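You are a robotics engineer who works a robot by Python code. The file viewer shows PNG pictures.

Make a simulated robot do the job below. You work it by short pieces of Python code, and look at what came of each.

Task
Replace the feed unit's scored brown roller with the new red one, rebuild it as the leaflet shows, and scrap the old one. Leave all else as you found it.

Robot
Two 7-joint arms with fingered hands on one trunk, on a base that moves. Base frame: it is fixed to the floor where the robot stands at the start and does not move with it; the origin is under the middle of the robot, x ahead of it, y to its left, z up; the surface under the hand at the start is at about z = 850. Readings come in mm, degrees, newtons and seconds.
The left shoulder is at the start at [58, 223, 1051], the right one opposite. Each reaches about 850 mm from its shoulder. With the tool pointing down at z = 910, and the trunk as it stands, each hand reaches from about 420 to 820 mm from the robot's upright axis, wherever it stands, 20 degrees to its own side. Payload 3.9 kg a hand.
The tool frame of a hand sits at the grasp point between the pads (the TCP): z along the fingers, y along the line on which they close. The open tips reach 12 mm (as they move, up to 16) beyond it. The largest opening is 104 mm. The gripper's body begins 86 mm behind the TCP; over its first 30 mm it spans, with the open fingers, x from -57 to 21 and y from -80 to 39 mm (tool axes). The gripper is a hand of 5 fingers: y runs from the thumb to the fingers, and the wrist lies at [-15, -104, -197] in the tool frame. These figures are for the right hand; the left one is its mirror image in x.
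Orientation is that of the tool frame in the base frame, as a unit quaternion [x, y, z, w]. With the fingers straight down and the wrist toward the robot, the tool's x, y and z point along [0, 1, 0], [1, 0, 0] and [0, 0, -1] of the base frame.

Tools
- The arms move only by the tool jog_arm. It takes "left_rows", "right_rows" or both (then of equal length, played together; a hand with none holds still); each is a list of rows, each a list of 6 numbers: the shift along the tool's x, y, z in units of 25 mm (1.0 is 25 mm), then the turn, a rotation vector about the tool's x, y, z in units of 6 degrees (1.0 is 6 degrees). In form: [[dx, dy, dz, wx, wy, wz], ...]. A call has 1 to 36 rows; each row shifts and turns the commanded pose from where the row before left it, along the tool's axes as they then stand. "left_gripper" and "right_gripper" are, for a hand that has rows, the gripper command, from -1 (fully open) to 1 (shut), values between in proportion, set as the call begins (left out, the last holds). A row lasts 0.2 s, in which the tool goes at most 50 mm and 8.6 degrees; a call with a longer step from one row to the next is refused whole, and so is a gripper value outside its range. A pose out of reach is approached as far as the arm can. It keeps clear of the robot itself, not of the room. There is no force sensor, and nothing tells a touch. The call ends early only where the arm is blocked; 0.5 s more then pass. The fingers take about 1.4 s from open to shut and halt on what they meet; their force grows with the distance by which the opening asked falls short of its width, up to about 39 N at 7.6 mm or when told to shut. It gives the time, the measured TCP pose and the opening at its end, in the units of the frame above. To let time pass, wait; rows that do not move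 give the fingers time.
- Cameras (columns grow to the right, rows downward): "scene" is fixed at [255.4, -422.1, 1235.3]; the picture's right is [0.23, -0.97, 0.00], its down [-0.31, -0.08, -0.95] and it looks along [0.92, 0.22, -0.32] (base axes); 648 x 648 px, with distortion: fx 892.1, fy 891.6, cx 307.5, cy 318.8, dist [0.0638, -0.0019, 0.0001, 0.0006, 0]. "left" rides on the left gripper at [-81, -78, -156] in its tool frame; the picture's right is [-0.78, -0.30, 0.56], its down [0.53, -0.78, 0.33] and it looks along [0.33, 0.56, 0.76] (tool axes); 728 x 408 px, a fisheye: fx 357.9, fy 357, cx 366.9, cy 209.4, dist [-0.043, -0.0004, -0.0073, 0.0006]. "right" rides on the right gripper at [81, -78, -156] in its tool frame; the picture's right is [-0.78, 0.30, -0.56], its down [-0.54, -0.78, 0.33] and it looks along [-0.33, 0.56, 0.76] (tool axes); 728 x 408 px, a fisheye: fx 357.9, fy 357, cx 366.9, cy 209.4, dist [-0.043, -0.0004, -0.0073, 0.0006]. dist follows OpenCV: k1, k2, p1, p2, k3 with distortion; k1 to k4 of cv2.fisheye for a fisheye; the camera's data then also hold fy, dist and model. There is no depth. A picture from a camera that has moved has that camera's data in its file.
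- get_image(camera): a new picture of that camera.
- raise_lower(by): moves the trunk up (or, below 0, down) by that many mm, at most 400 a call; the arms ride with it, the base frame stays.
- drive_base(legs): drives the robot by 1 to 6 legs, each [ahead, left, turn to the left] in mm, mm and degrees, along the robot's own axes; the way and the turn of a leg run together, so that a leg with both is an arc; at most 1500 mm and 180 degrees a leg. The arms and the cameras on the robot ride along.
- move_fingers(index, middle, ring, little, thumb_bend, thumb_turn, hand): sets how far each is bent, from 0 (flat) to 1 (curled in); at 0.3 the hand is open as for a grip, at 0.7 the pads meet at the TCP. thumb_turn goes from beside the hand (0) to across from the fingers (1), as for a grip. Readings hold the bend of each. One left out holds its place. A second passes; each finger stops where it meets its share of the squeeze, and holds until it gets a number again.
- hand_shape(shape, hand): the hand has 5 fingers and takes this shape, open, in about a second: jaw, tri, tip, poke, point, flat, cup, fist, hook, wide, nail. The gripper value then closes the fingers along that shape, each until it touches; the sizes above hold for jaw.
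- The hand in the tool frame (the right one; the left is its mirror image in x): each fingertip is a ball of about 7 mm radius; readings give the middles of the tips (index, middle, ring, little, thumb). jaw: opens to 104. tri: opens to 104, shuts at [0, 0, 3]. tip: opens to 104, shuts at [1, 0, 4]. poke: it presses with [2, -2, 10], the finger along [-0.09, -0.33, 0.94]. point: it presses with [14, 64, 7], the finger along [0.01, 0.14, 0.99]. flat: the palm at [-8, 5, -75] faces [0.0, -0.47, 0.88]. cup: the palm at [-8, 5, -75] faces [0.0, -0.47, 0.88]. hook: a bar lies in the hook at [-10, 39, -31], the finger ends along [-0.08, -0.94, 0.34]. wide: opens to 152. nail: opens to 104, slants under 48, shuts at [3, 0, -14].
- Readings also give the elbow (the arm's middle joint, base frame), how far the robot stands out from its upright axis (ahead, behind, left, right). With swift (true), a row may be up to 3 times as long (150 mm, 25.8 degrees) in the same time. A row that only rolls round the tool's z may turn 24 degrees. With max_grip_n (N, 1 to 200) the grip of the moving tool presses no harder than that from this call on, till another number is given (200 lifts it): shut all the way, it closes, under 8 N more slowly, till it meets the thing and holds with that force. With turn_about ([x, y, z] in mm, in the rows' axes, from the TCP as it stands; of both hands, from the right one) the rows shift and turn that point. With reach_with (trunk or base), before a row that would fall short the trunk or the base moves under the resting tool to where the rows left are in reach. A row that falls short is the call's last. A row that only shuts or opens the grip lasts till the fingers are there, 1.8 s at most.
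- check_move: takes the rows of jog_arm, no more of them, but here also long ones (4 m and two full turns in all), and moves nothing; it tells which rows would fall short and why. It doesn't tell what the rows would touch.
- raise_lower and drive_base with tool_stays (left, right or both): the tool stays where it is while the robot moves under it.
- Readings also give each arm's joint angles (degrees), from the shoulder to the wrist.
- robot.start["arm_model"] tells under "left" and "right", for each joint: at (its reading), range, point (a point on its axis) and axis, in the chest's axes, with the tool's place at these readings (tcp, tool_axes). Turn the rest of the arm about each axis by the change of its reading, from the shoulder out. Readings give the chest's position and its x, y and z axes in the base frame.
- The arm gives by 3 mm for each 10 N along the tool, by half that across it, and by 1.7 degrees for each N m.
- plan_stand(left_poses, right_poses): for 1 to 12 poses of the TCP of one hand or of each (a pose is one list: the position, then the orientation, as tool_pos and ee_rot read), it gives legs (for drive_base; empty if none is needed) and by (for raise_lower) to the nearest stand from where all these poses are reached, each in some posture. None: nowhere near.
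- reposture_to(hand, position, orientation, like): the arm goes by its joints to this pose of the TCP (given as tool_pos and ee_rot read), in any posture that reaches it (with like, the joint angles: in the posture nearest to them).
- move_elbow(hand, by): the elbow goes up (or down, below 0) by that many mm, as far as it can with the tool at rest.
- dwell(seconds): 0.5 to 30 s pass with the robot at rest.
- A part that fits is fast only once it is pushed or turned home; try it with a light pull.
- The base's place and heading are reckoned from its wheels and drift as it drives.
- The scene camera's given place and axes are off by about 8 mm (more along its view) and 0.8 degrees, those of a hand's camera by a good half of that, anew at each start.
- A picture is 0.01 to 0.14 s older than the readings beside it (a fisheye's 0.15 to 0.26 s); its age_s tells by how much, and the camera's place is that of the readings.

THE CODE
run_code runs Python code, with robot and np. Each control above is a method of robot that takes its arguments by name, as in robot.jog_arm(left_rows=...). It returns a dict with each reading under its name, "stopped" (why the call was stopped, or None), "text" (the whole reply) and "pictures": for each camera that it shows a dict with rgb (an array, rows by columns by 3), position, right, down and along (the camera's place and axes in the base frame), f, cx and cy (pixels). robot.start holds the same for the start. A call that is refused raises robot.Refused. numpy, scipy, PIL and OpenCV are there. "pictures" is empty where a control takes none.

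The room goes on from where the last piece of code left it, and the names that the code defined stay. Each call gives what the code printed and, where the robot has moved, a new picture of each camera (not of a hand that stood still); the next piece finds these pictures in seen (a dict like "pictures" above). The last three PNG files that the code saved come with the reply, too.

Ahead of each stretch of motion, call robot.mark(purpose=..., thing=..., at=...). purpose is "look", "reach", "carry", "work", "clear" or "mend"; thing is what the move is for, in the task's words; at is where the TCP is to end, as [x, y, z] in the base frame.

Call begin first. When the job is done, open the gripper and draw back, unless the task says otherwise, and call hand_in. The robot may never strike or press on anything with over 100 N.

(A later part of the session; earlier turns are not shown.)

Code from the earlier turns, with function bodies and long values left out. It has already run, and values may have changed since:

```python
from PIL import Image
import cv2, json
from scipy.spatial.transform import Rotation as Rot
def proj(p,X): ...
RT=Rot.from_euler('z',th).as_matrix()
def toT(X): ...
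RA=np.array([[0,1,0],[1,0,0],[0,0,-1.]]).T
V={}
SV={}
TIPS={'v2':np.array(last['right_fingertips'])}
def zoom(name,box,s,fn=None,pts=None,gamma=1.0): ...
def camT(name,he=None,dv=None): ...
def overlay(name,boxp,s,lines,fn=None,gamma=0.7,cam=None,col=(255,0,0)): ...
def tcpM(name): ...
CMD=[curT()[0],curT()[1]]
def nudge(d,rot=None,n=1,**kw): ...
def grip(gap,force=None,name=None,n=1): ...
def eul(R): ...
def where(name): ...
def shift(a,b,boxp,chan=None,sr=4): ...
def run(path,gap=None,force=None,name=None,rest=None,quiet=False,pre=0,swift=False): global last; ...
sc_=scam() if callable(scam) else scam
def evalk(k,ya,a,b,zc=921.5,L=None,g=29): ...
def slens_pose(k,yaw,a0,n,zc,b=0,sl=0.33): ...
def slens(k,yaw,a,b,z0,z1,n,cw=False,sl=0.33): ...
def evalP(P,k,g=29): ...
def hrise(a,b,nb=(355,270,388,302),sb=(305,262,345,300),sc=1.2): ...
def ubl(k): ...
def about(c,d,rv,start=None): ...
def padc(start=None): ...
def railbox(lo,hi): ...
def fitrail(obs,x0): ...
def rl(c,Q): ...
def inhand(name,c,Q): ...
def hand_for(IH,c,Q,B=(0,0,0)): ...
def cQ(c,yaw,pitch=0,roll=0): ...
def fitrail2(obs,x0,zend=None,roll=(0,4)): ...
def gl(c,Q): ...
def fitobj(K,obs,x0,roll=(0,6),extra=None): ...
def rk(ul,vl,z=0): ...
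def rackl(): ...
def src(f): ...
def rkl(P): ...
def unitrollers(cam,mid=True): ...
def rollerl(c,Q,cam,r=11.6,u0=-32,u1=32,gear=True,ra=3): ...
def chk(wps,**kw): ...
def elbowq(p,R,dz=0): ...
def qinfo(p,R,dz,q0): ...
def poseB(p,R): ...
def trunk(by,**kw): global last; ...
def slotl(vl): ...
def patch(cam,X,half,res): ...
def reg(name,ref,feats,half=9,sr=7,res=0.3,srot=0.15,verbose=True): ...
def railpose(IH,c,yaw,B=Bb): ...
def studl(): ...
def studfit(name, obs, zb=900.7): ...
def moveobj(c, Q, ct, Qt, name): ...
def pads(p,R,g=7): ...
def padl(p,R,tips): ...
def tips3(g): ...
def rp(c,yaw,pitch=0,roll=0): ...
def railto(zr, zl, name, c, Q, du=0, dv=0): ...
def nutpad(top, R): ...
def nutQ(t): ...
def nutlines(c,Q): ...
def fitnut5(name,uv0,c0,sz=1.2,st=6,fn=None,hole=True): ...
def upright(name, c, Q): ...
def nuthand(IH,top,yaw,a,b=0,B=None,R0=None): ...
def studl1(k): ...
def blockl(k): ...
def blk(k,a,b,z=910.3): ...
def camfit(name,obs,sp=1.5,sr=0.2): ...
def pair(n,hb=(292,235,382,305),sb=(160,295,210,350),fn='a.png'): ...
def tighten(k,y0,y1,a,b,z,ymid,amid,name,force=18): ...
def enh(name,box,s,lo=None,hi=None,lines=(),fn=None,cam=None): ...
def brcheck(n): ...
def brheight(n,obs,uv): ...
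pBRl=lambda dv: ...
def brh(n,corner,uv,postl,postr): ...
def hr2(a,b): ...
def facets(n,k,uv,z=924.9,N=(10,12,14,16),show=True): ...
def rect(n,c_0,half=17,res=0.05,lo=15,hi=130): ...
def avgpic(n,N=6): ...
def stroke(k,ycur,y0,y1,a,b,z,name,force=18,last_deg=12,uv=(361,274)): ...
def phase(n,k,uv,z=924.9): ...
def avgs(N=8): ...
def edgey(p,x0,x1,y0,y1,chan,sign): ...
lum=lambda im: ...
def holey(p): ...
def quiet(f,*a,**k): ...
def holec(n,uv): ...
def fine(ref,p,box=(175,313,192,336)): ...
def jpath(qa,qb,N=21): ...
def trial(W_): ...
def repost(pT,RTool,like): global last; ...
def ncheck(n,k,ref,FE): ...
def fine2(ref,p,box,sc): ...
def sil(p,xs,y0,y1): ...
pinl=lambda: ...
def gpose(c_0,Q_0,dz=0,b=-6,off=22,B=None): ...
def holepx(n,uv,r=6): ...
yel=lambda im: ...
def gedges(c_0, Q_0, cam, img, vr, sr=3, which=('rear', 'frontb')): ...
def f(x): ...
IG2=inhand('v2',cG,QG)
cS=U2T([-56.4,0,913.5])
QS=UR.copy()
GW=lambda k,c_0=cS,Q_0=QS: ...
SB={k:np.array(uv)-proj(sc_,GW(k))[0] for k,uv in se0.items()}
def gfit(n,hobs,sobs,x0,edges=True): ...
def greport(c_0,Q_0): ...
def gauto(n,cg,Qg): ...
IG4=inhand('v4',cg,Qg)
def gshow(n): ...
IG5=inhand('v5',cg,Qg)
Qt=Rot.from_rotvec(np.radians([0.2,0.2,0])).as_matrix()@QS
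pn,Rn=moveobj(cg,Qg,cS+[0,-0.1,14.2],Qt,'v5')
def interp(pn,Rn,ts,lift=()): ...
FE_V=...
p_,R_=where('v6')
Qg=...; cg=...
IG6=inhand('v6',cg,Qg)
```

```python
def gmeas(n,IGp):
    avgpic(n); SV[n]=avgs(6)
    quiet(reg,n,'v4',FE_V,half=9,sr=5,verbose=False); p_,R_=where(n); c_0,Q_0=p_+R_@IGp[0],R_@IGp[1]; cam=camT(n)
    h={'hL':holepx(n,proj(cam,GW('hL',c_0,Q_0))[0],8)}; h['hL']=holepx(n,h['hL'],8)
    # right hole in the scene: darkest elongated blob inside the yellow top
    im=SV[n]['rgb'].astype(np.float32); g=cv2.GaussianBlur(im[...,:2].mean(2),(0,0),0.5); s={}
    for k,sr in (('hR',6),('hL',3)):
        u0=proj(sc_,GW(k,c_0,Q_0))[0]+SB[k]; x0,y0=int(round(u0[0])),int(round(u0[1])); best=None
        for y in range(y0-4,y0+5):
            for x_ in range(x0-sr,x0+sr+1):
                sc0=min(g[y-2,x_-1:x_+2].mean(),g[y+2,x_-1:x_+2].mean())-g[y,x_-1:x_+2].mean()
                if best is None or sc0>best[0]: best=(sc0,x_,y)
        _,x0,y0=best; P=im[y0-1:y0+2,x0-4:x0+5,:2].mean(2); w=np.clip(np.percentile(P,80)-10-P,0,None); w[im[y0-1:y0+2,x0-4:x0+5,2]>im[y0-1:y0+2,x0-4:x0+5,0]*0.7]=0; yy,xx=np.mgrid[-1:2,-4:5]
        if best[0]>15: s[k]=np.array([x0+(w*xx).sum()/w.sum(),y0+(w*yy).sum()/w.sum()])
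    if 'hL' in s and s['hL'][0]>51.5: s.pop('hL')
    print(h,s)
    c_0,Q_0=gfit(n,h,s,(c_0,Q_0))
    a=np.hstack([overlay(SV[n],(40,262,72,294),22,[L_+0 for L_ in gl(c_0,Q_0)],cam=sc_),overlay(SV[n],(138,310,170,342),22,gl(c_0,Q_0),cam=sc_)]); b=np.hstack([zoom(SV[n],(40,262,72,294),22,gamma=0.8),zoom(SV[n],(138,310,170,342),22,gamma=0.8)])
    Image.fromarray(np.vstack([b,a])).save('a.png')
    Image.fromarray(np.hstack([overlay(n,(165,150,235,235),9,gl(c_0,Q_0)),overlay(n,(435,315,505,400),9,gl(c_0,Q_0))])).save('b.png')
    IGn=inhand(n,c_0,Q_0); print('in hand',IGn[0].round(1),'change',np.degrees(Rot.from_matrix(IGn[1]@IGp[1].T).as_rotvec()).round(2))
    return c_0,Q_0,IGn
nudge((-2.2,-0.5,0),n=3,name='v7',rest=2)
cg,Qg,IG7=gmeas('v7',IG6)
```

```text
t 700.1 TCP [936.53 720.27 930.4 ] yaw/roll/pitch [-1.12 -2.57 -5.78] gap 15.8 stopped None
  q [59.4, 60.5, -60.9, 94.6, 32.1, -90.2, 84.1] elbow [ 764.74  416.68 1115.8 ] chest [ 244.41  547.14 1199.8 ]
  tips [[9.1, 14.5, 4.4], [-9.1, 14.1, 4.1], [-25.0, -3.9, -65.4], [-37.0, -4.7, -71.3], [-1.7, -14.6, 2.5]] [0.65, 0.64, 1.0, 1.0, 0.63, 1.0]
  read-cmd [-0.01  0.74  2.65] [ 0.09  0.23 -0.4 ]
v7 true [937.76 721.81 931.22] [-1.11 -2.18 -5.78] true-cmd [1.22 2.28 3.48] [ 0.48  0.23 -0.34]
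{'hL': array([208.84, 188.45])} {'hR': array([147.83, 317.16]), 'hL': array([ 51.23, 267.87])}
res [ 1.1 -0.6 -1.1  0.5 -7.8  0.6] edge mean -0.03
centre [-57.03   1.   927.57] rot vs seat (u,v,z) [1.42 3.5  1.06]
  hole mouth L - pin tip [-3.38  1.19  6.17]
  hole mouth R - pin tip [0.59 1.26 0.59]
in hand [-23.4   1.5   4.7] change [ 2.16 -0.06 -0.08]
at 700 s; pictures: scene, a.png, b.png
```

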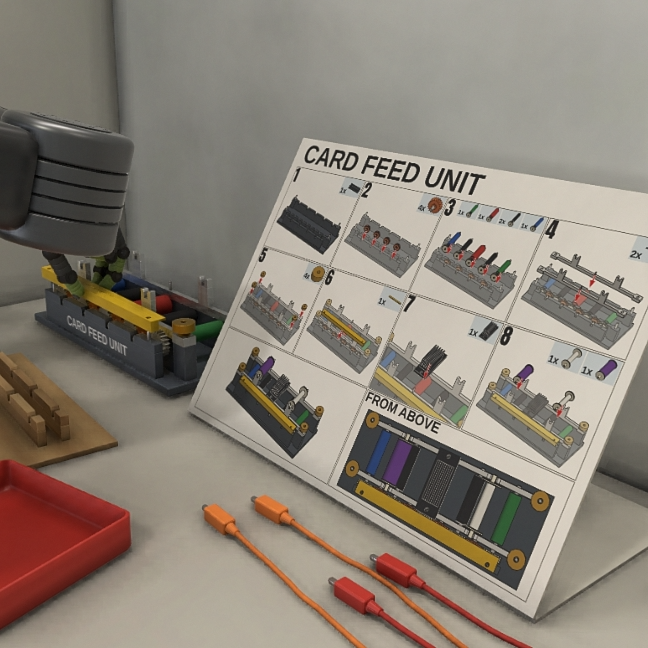

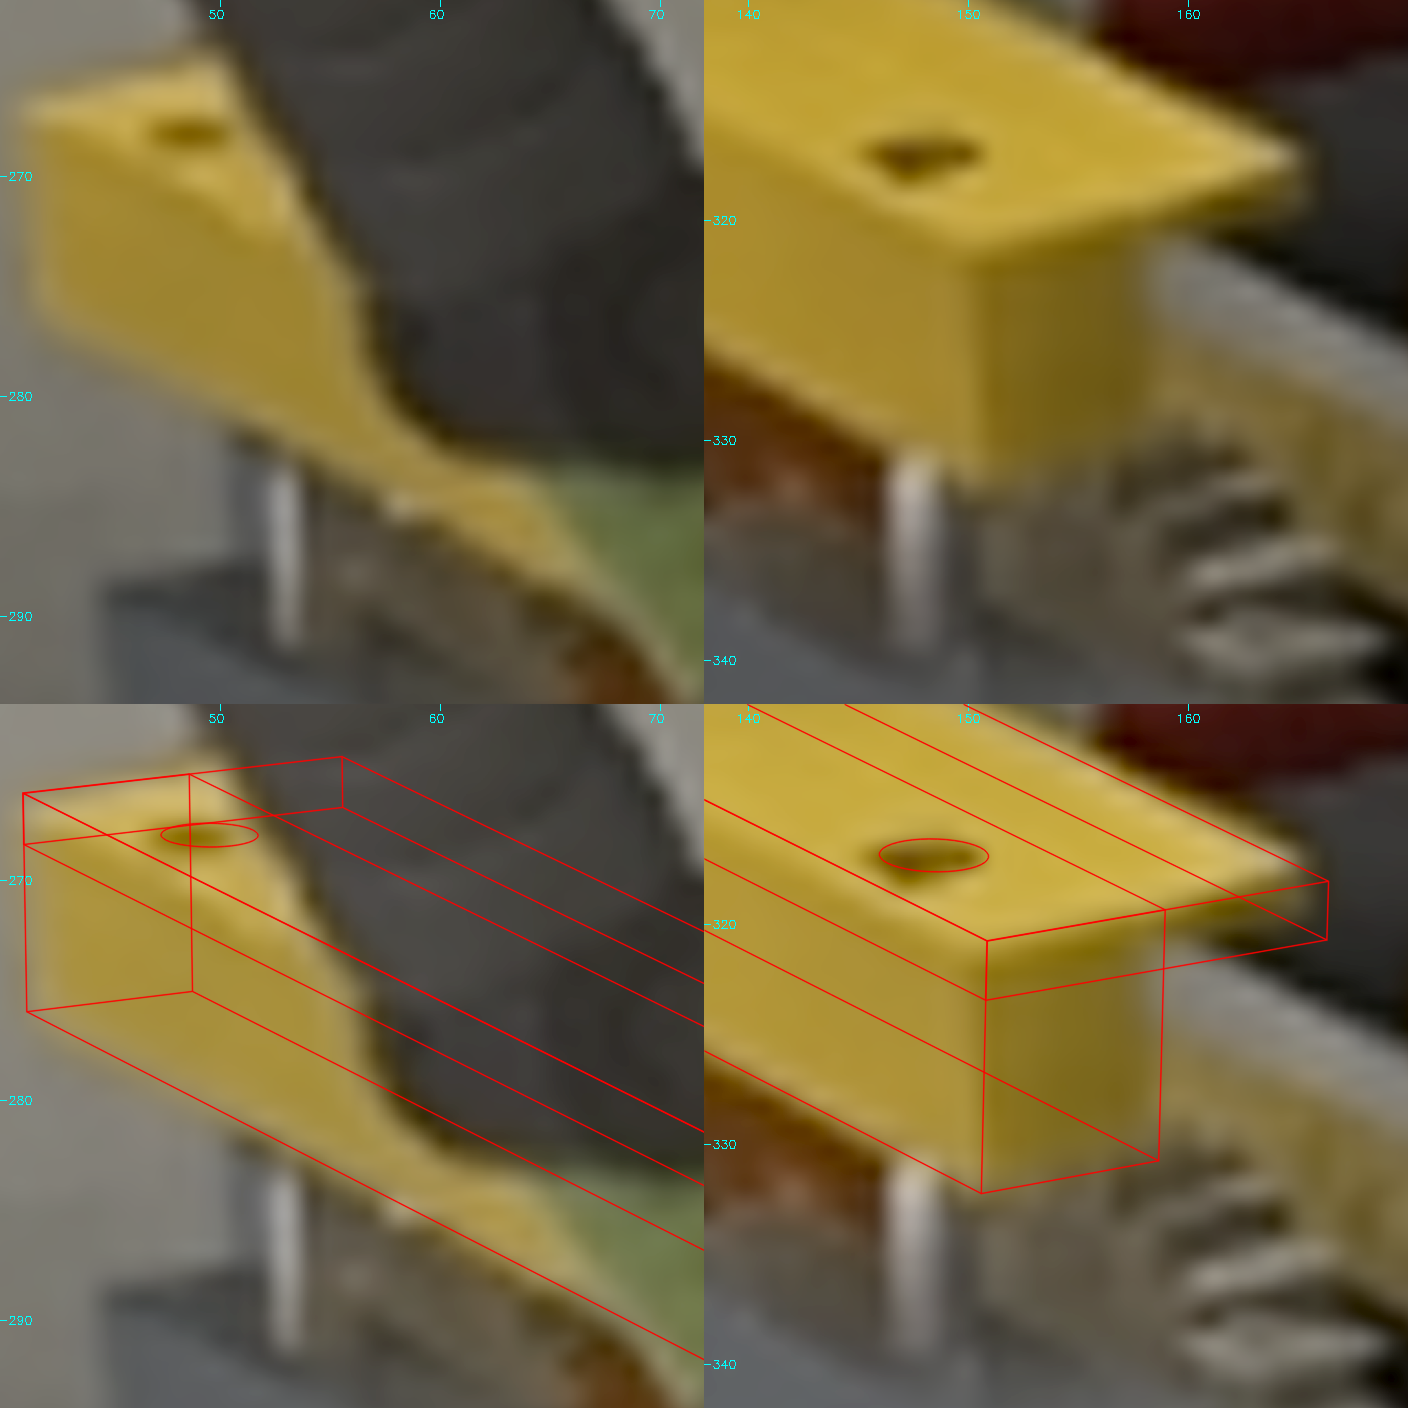

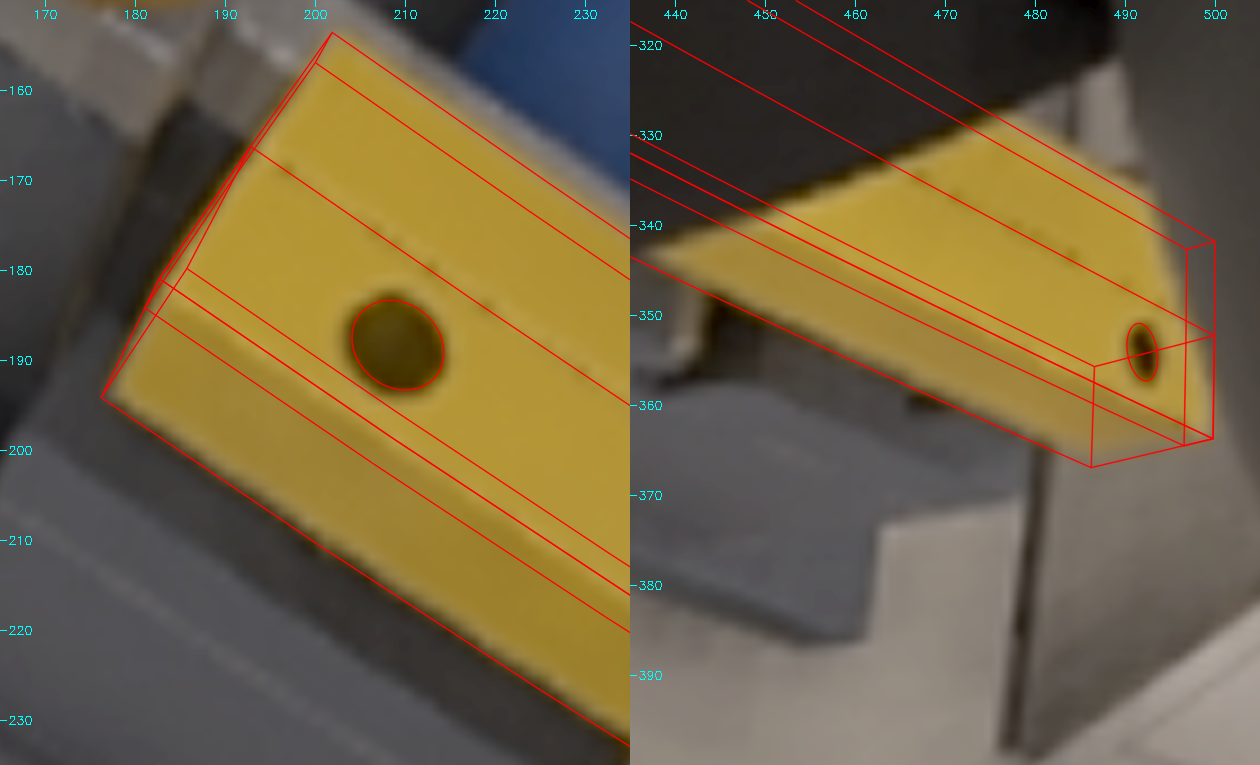

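```python
p_,R_=tcpM('v7'); cg,Qg=p_+R_@IG6[0],R_@IG6[1]; greport(cg,Qg)
Qt=Rot.from_rotvec(np.radians([0.3,0.5,0])).as_matrix()@QS
pn,Rn=moveobj(cg,Qg,cS+[0,-0.2,13.3],Qt,'v7'); print(pn-CMD[0],eul(Rn))
run(interp(pn,Rn,(0.2,0.5,0.8,1)),name='v8',rest=3)
def gquick(n,IGp):
    avgpic(n); SV[n]=avgs(6); quiet(reg,n,'v4',FE_V,half=9,sr=5,verbose=False); p_,R_=where(n); c_0,Q_0=p_+R_@IGp[0],R_@IGp[1]; greport(c_0,Q_0); cam=camT(n)
    print('hand hL',holepx(n,(208.8,188.5),8),'hR',holepx(n,(492.2,354.3),4),'(v6: 208.8,188.5 / 492.2,354.3)')
    print('scene predicted',[(proj(sc_,GW(k,c_0,Q_0))[0]+SB[k]).round(1) for k in ('hL','hR')]); gshow(n); return c_0,Q_0
cg,Qg=gquick('v8',IG6)
```

```text
centre [-57.21   0.82 927.98] rot vs seat (u,v,z) [1.42 1.34 1.09]
  hole mouth L - pin tip [-3.21  1.01  6.38]
  hole mouth R - pin tip [0.99 1.08 0.81]
[ 1.22 -0.94 -1.66] [-1.67 -3.86 -6.82]
t 701.6 TCP [938.73 720.1  930.2 ] yaw/roll/pitch [-1.39 -3.79 -6.56] gap 15.8 stopped None
  q [59.6, 59.7, -61.5, 94.1, 30.8, -91.3, 84.2] elbow [ 764.46  421.97 1113.3 ] chest [ 244.41  547.14 1199.8 ]
  tips [[9.1, 14.5, 4.4], [-9.1, 14.1, 4.1], [-25.0, -3.9, -65.4], [-37.0, -4.7, -71.3], [-1.7, -14.6, 2.5]] [0.65, 0.64, 1.0, 1.0, 0.63, 1.0]
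  read-cmd [0.97 1.51 4.11] [0.04 0.27 0.28]
v8 true [938.58 721.27 929.25] [-1.42 -3.46 -6.59] true-cmd [0.82 2.68 3.17] [0.37 0.24 0.3 ]
centre [-56.54   0.21 926.54] rot vs seat (u,v,z) [0.18 0.53 0.64]
  hole mouth L - pin tip [-1.5   0.2   2.43]
  hole mouth R - pin tip [0.99 0.19 1.73]
hand hL [208.85 188.42] hR [492.07 354.19] (v6: 208.8,188.5 / 492.2,354.3)
scene predicted [array([ 50.7, 270.9]), array([147.7, 316.5])]
at 702 s; pictures: scene, a.png, b.png
```

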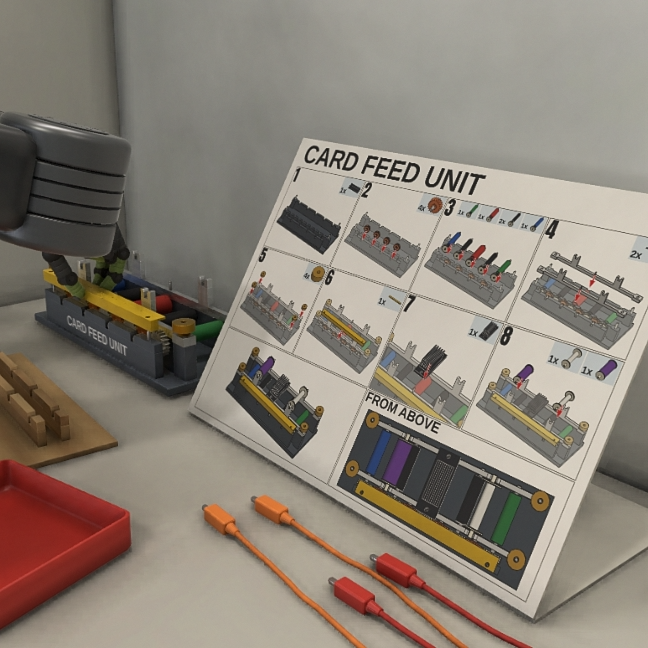

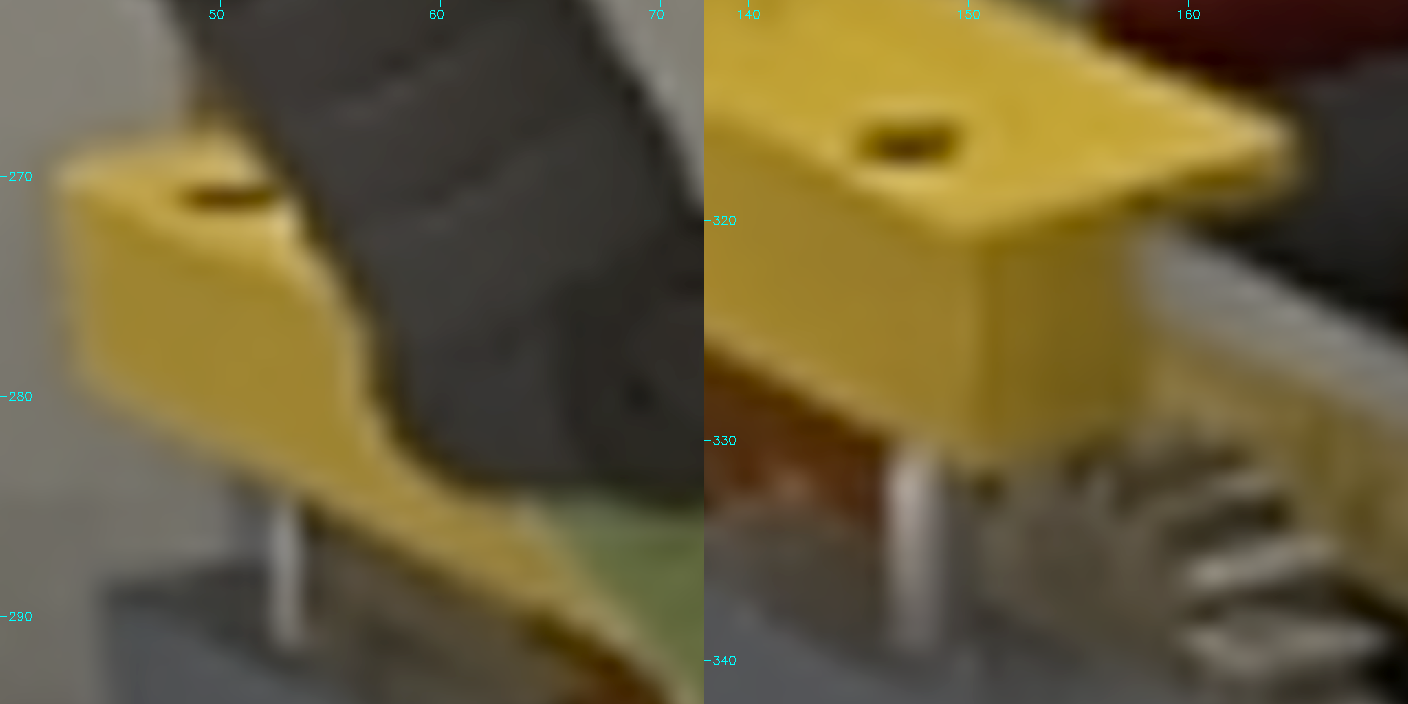

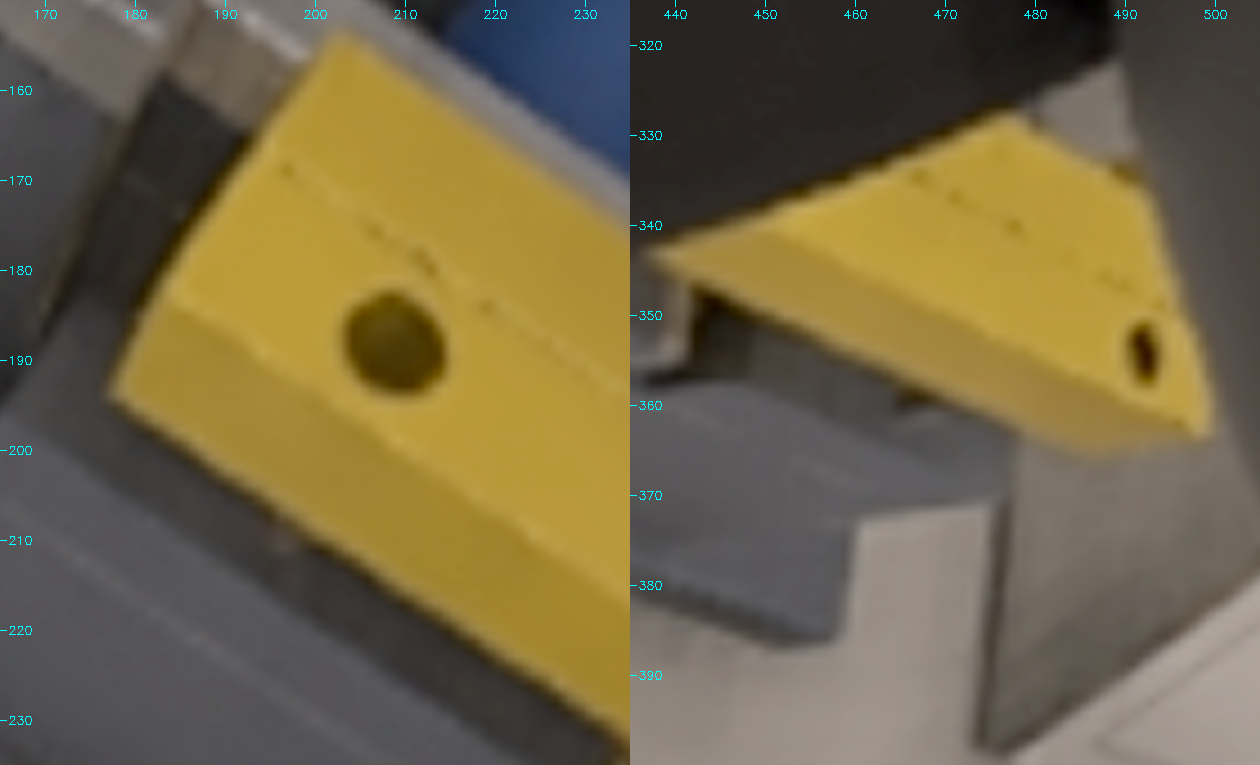

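```python
p1,R1=about(cg-np.array([0.82,2.68,3.17]),(0.25,-0.15,0),(0,0,-0.6))
run([(p1,R1),(p1,R1),(p1-[0,0,1.3],R1),(p1-[0,0,3],R1),(p1-[0,0,4.8],R1),(p1-[0,0,6.3],R1)],name='v9',rest=2)
cg,Qg=gquick('v9',IG6)
```

```text
t 703.3 TCP [939.49 719.53 921.8 ] yaw/roll/pitch [-2.07 -3.77 -6.44] gap 15.8 stopped None
  q [58.9, 59.5, -61.6, 93.5, 30.4, -90.9, 84.8] elbow [ 764.06  420.96 1109.8 ] chest [ 244.33  547.08 1199.8 ]
  tips [[8.6, 13.3, 4.4], [-9.1, 14.1, 4.1], [-25.0, -3.9, -65.4], [-37.0, -4.7, -71.3], [-1.7, -14.6, 2.5]] [0.65, 0.64, 1.0, 1.0, 0.63, 1.0]
  read-cmd [1.24 1.08 2.01] [0.14 0.35 0.22]
v9 true [939.39 720.66 922.75] [-1.98 -3.38 -6.46] true-cmd [1.13 2.21 2.97] [0.52 0.34 0.35]
centre [-55.95  -0.4  919.98] rot vs seat (u,v,z) [0.33 0.62 0.09]
  hole mouth L - pin tip [ 0.14 -0.34 -3.84]
  hole mouth R - pin tip [ 0.47 -0.34 -5.1 ]
hand hL [208.87 188.41] hR [491.93 354.19] (v6: 208.8,188.5 / 492.2,354.3)
scene predicted [array([ 52.6, 275.6]), array([147.9, 322.8])]
at 703 s; pictures: scene, right, a.png, b.png
```

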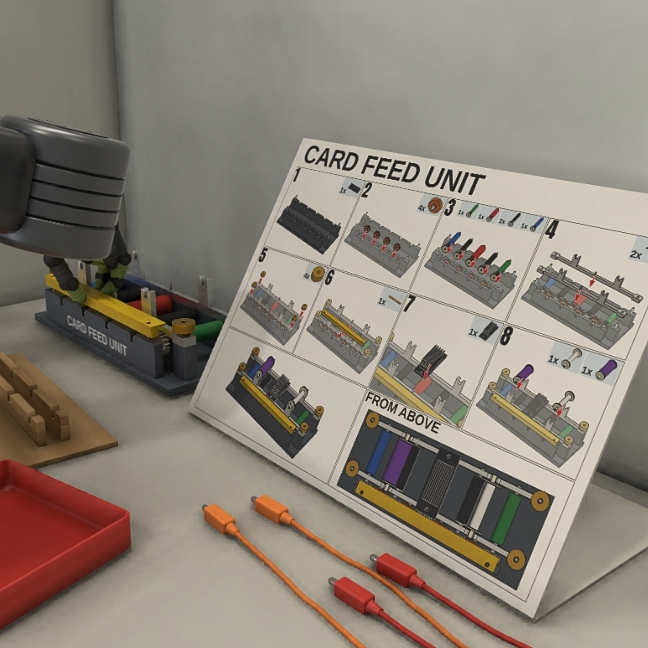

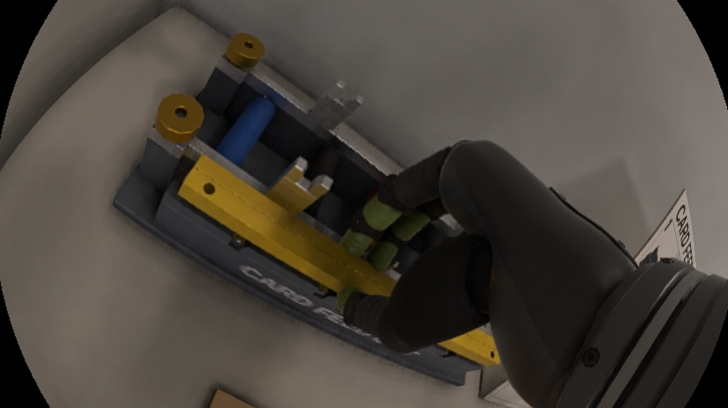

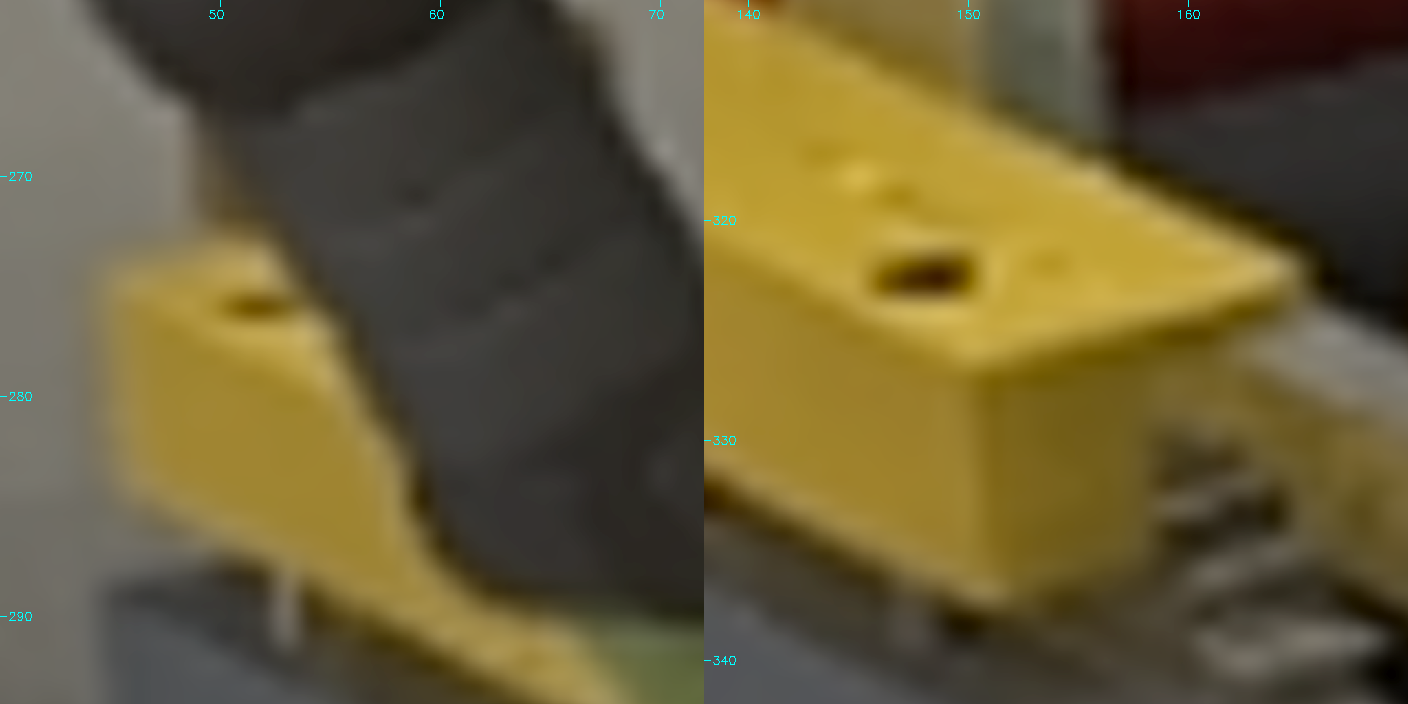

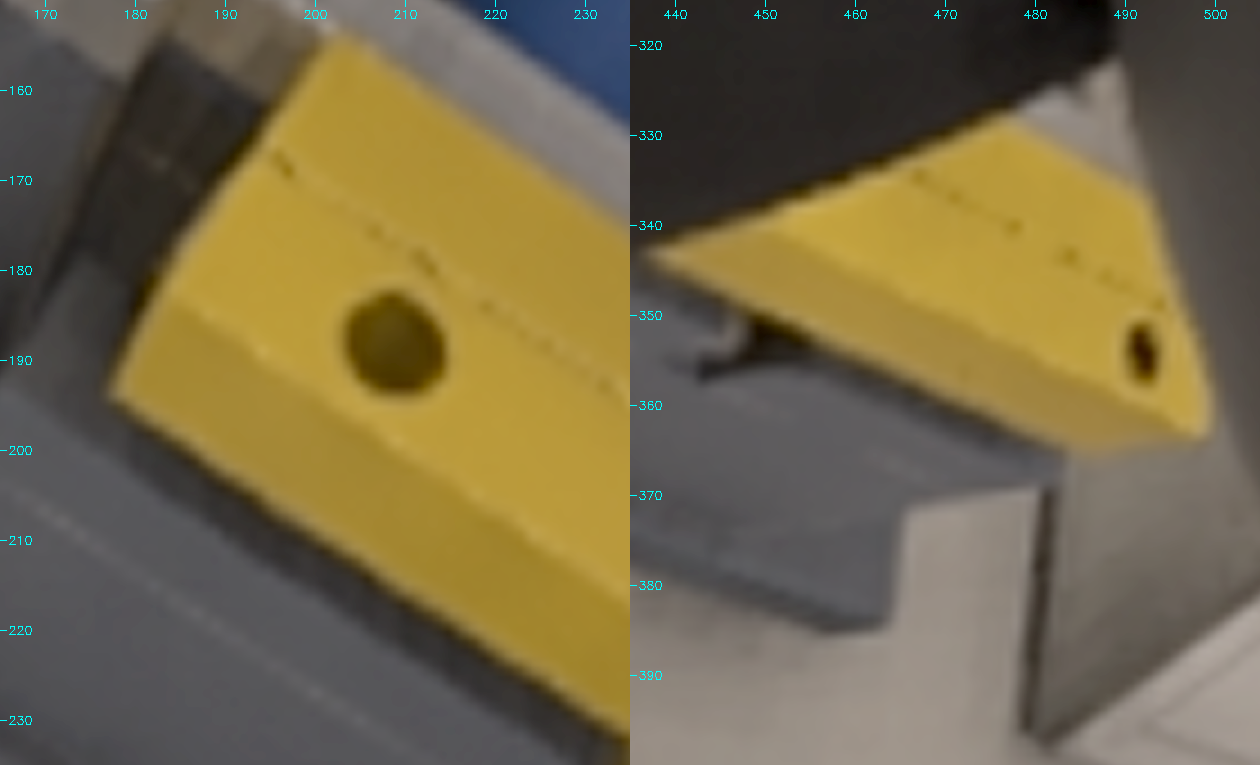

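```python
grip(28,22,'w0',n=4)
avgpic('w0')
gshow('w0')
Image.fromarray(np.hstack([zoom(SV['e0'],(0,200,260,380),3,gamma=0.8),zoom(SV['w0'],(0,200,260,380),3,gamma=0.8)])).save('c.png')
```

```text
t 705.1 TCP [939.43 719.61 921.9 ] yaw/roll/pitch [-2.01 -3.77 -6.44] gap 28.6 stopped None
  q [58.9, 59.5, -61.6, 93.5, 30.5, -90.9, 84.8] elbow [ 764.06  420.96 1109.8 ] chest [ 244.41  547.14 1199.8 ]
  tips [[8.6, 20.6, 3.6], [-9.0, 20.9, 4.3], [-25.0, -7.0, -56.5], [-36.0, -7.6, -62.3], [-0.3, -21.8, 2.9]] [0.6, 0.59, 0.95, 0.97, 0.59, 1.0]
  read-cmd [1.18 1.16 2.11] [0.13 0.35 0.27]
at 705 s; pictures: scene, right, a.png, b.png, c.png
```

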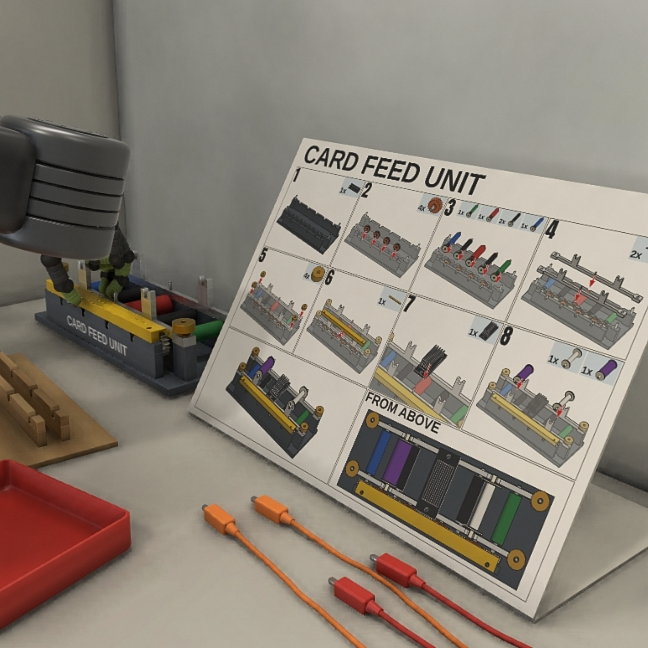

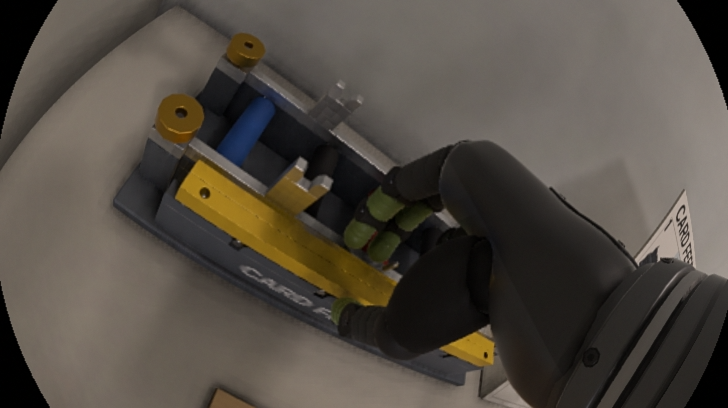

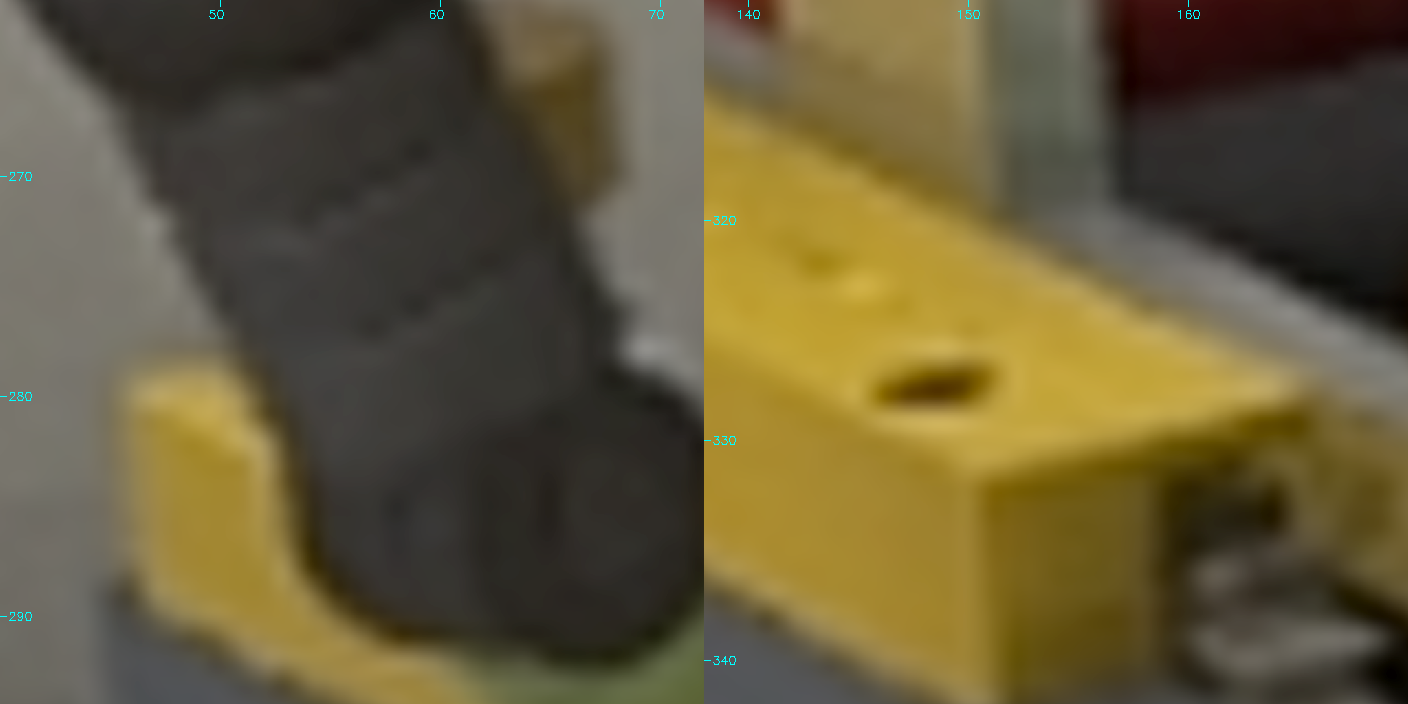

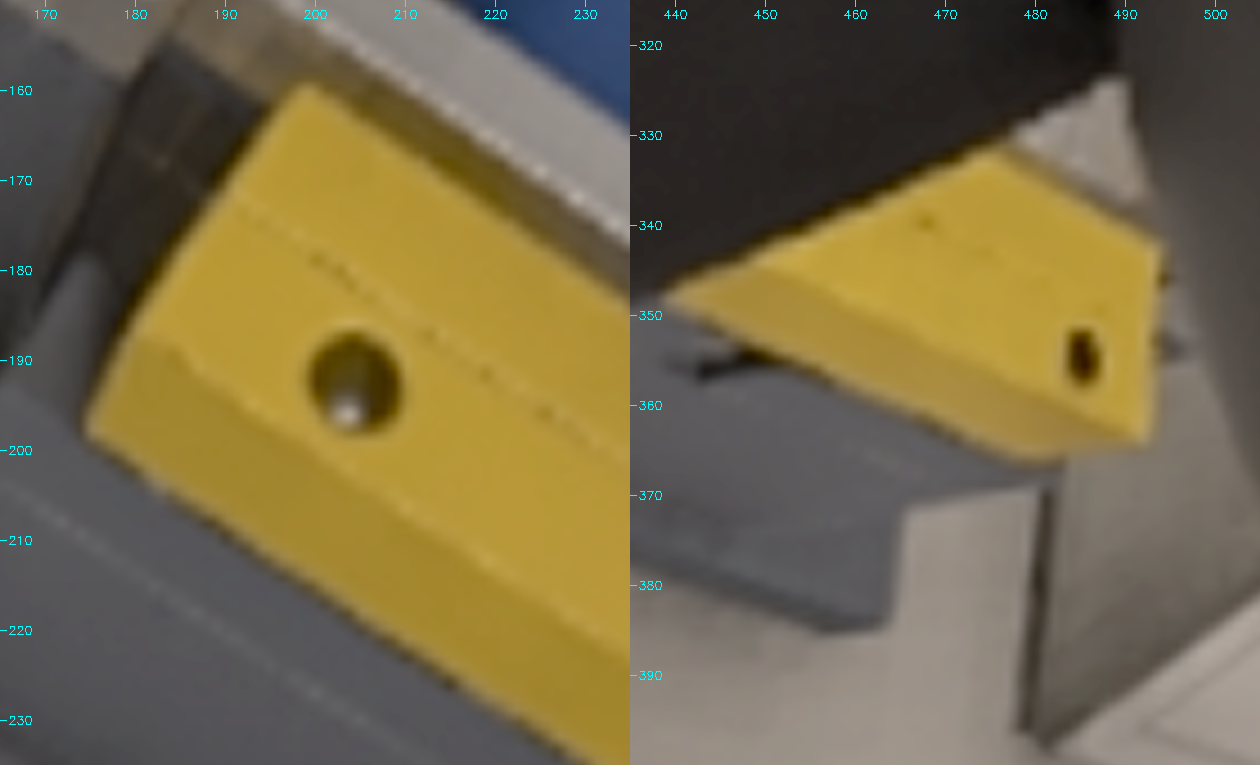

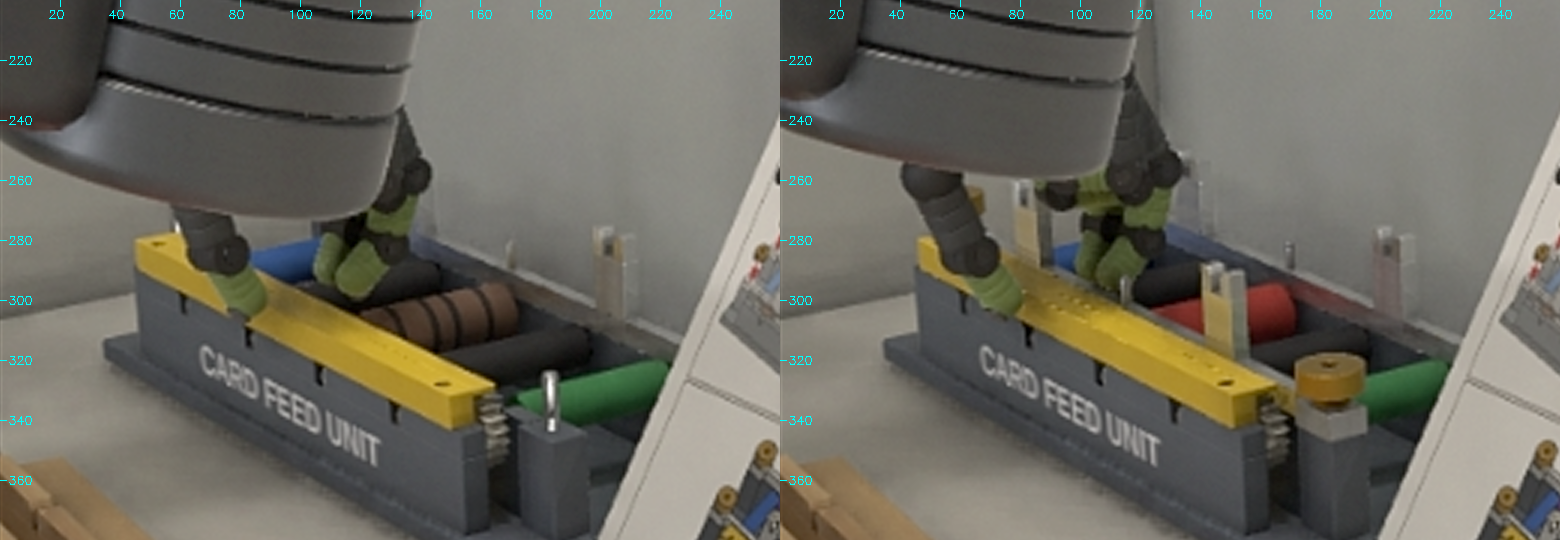

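```python
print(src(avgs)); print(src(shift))
S=avgs(6)
print(type(S))
a=np.vstack([np.hstack([zoom(s,(40,270,64,300),16,gamma=0.8),zoom(s,(135,318,170,348),16,gamma=0.8)]) for s in (SV['e0'],SV['w0'])])
Image.fromarray(a).save('a.png')
print(shift(SV['e0'],SV['w0'],(140,322,158,346),None,sr=3))
print(shift(SV['e0'],SV['w0'],(41,275,50,292),None,sr=3))
print([k for k in V.keys()][:80])
for n in ['h0','h1','h2','h3','h4','h5','h6']:
    if n in V:
        p,R=V[n][1]; print(n,toT(p).round(1),Rot.from_matrix(RT.T@R@RA.T).as_euler('zxy',degrees=True).round(1), TIPS.get(n))
```

```text
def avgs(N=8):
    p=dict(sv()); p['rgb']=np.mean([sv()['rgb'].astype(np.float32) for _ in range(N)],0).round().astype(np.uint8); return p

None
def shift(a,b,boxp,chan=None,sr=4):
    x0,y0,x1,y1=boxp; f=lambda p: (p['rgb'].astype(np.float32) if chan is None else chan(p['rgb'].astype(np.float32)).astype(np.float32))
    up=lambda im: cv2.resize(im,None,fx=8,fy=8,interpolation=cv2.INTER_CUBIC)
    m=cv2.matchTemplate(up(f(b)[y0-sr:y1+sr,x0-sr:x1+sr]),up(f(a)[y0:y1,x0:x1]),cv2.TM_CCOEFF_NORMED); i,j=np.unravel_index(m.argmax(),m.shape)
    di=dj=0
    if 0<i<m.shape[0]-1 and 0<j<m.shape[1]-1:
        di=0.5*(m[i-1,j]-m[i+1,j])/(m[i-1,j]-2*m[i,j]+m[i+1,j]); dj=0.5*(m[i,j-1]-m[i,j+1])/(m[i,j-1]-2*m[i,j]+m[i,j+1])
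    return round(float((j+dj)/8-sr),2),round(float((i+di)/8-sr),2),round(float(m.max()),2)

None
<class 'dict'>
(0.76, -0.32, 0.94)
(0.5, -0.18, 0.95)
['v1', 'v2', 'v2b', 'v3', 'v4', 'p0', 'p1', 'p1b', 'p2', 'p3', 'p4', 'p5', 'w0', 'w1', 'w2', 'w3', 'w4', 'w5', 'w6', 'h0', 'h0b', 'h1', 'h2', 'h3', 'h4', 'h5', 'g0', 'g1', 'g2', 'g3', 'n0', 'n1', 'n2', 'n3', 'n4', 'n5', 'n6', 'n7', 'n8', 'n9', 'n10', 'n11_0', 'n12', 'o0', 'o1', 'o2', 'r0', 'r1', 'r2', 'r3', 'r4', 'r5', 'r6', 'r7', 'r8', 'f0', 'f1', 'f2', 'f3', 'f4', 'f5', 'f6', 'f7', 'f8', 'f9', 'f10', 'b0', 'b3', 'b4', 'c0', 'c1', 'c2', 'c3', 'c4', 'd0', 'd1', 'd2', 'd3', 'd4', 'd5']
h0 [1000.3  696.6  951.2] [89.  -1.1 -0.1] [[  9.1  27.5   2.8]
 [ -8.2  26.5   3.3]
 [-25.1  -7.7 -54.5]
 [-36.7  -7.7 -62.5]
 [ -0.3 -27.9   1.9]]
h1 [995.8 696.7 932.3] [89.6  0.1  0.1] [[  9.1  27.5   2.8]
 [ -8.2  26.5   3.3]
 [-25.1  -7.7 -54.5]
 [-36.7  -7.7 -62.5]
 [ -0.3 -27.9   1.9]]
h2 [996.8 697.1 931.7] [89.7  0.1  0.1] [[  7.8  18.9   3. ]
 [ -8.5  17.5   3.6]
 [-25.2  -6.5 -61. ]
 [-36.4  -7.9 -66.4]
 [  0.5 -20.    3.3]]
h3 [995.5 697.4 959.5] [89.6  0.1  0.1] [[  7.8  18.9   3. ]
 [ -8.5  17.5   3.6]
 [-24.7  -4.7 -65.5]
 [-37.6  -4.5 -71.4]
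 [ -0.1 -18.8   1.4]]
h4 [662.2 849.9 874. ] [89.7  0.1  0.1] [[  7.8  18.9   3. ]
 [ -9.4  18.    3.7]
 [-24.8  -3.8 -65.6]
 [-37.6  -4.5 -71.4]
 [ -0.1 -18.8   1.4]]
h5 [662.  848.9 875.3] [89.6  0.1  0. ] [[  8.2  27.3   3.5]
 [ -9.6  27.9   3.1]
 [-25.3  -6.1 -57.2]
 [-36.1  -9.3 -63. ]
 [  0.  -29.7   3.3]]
at 705 s; pictures: a.png
```

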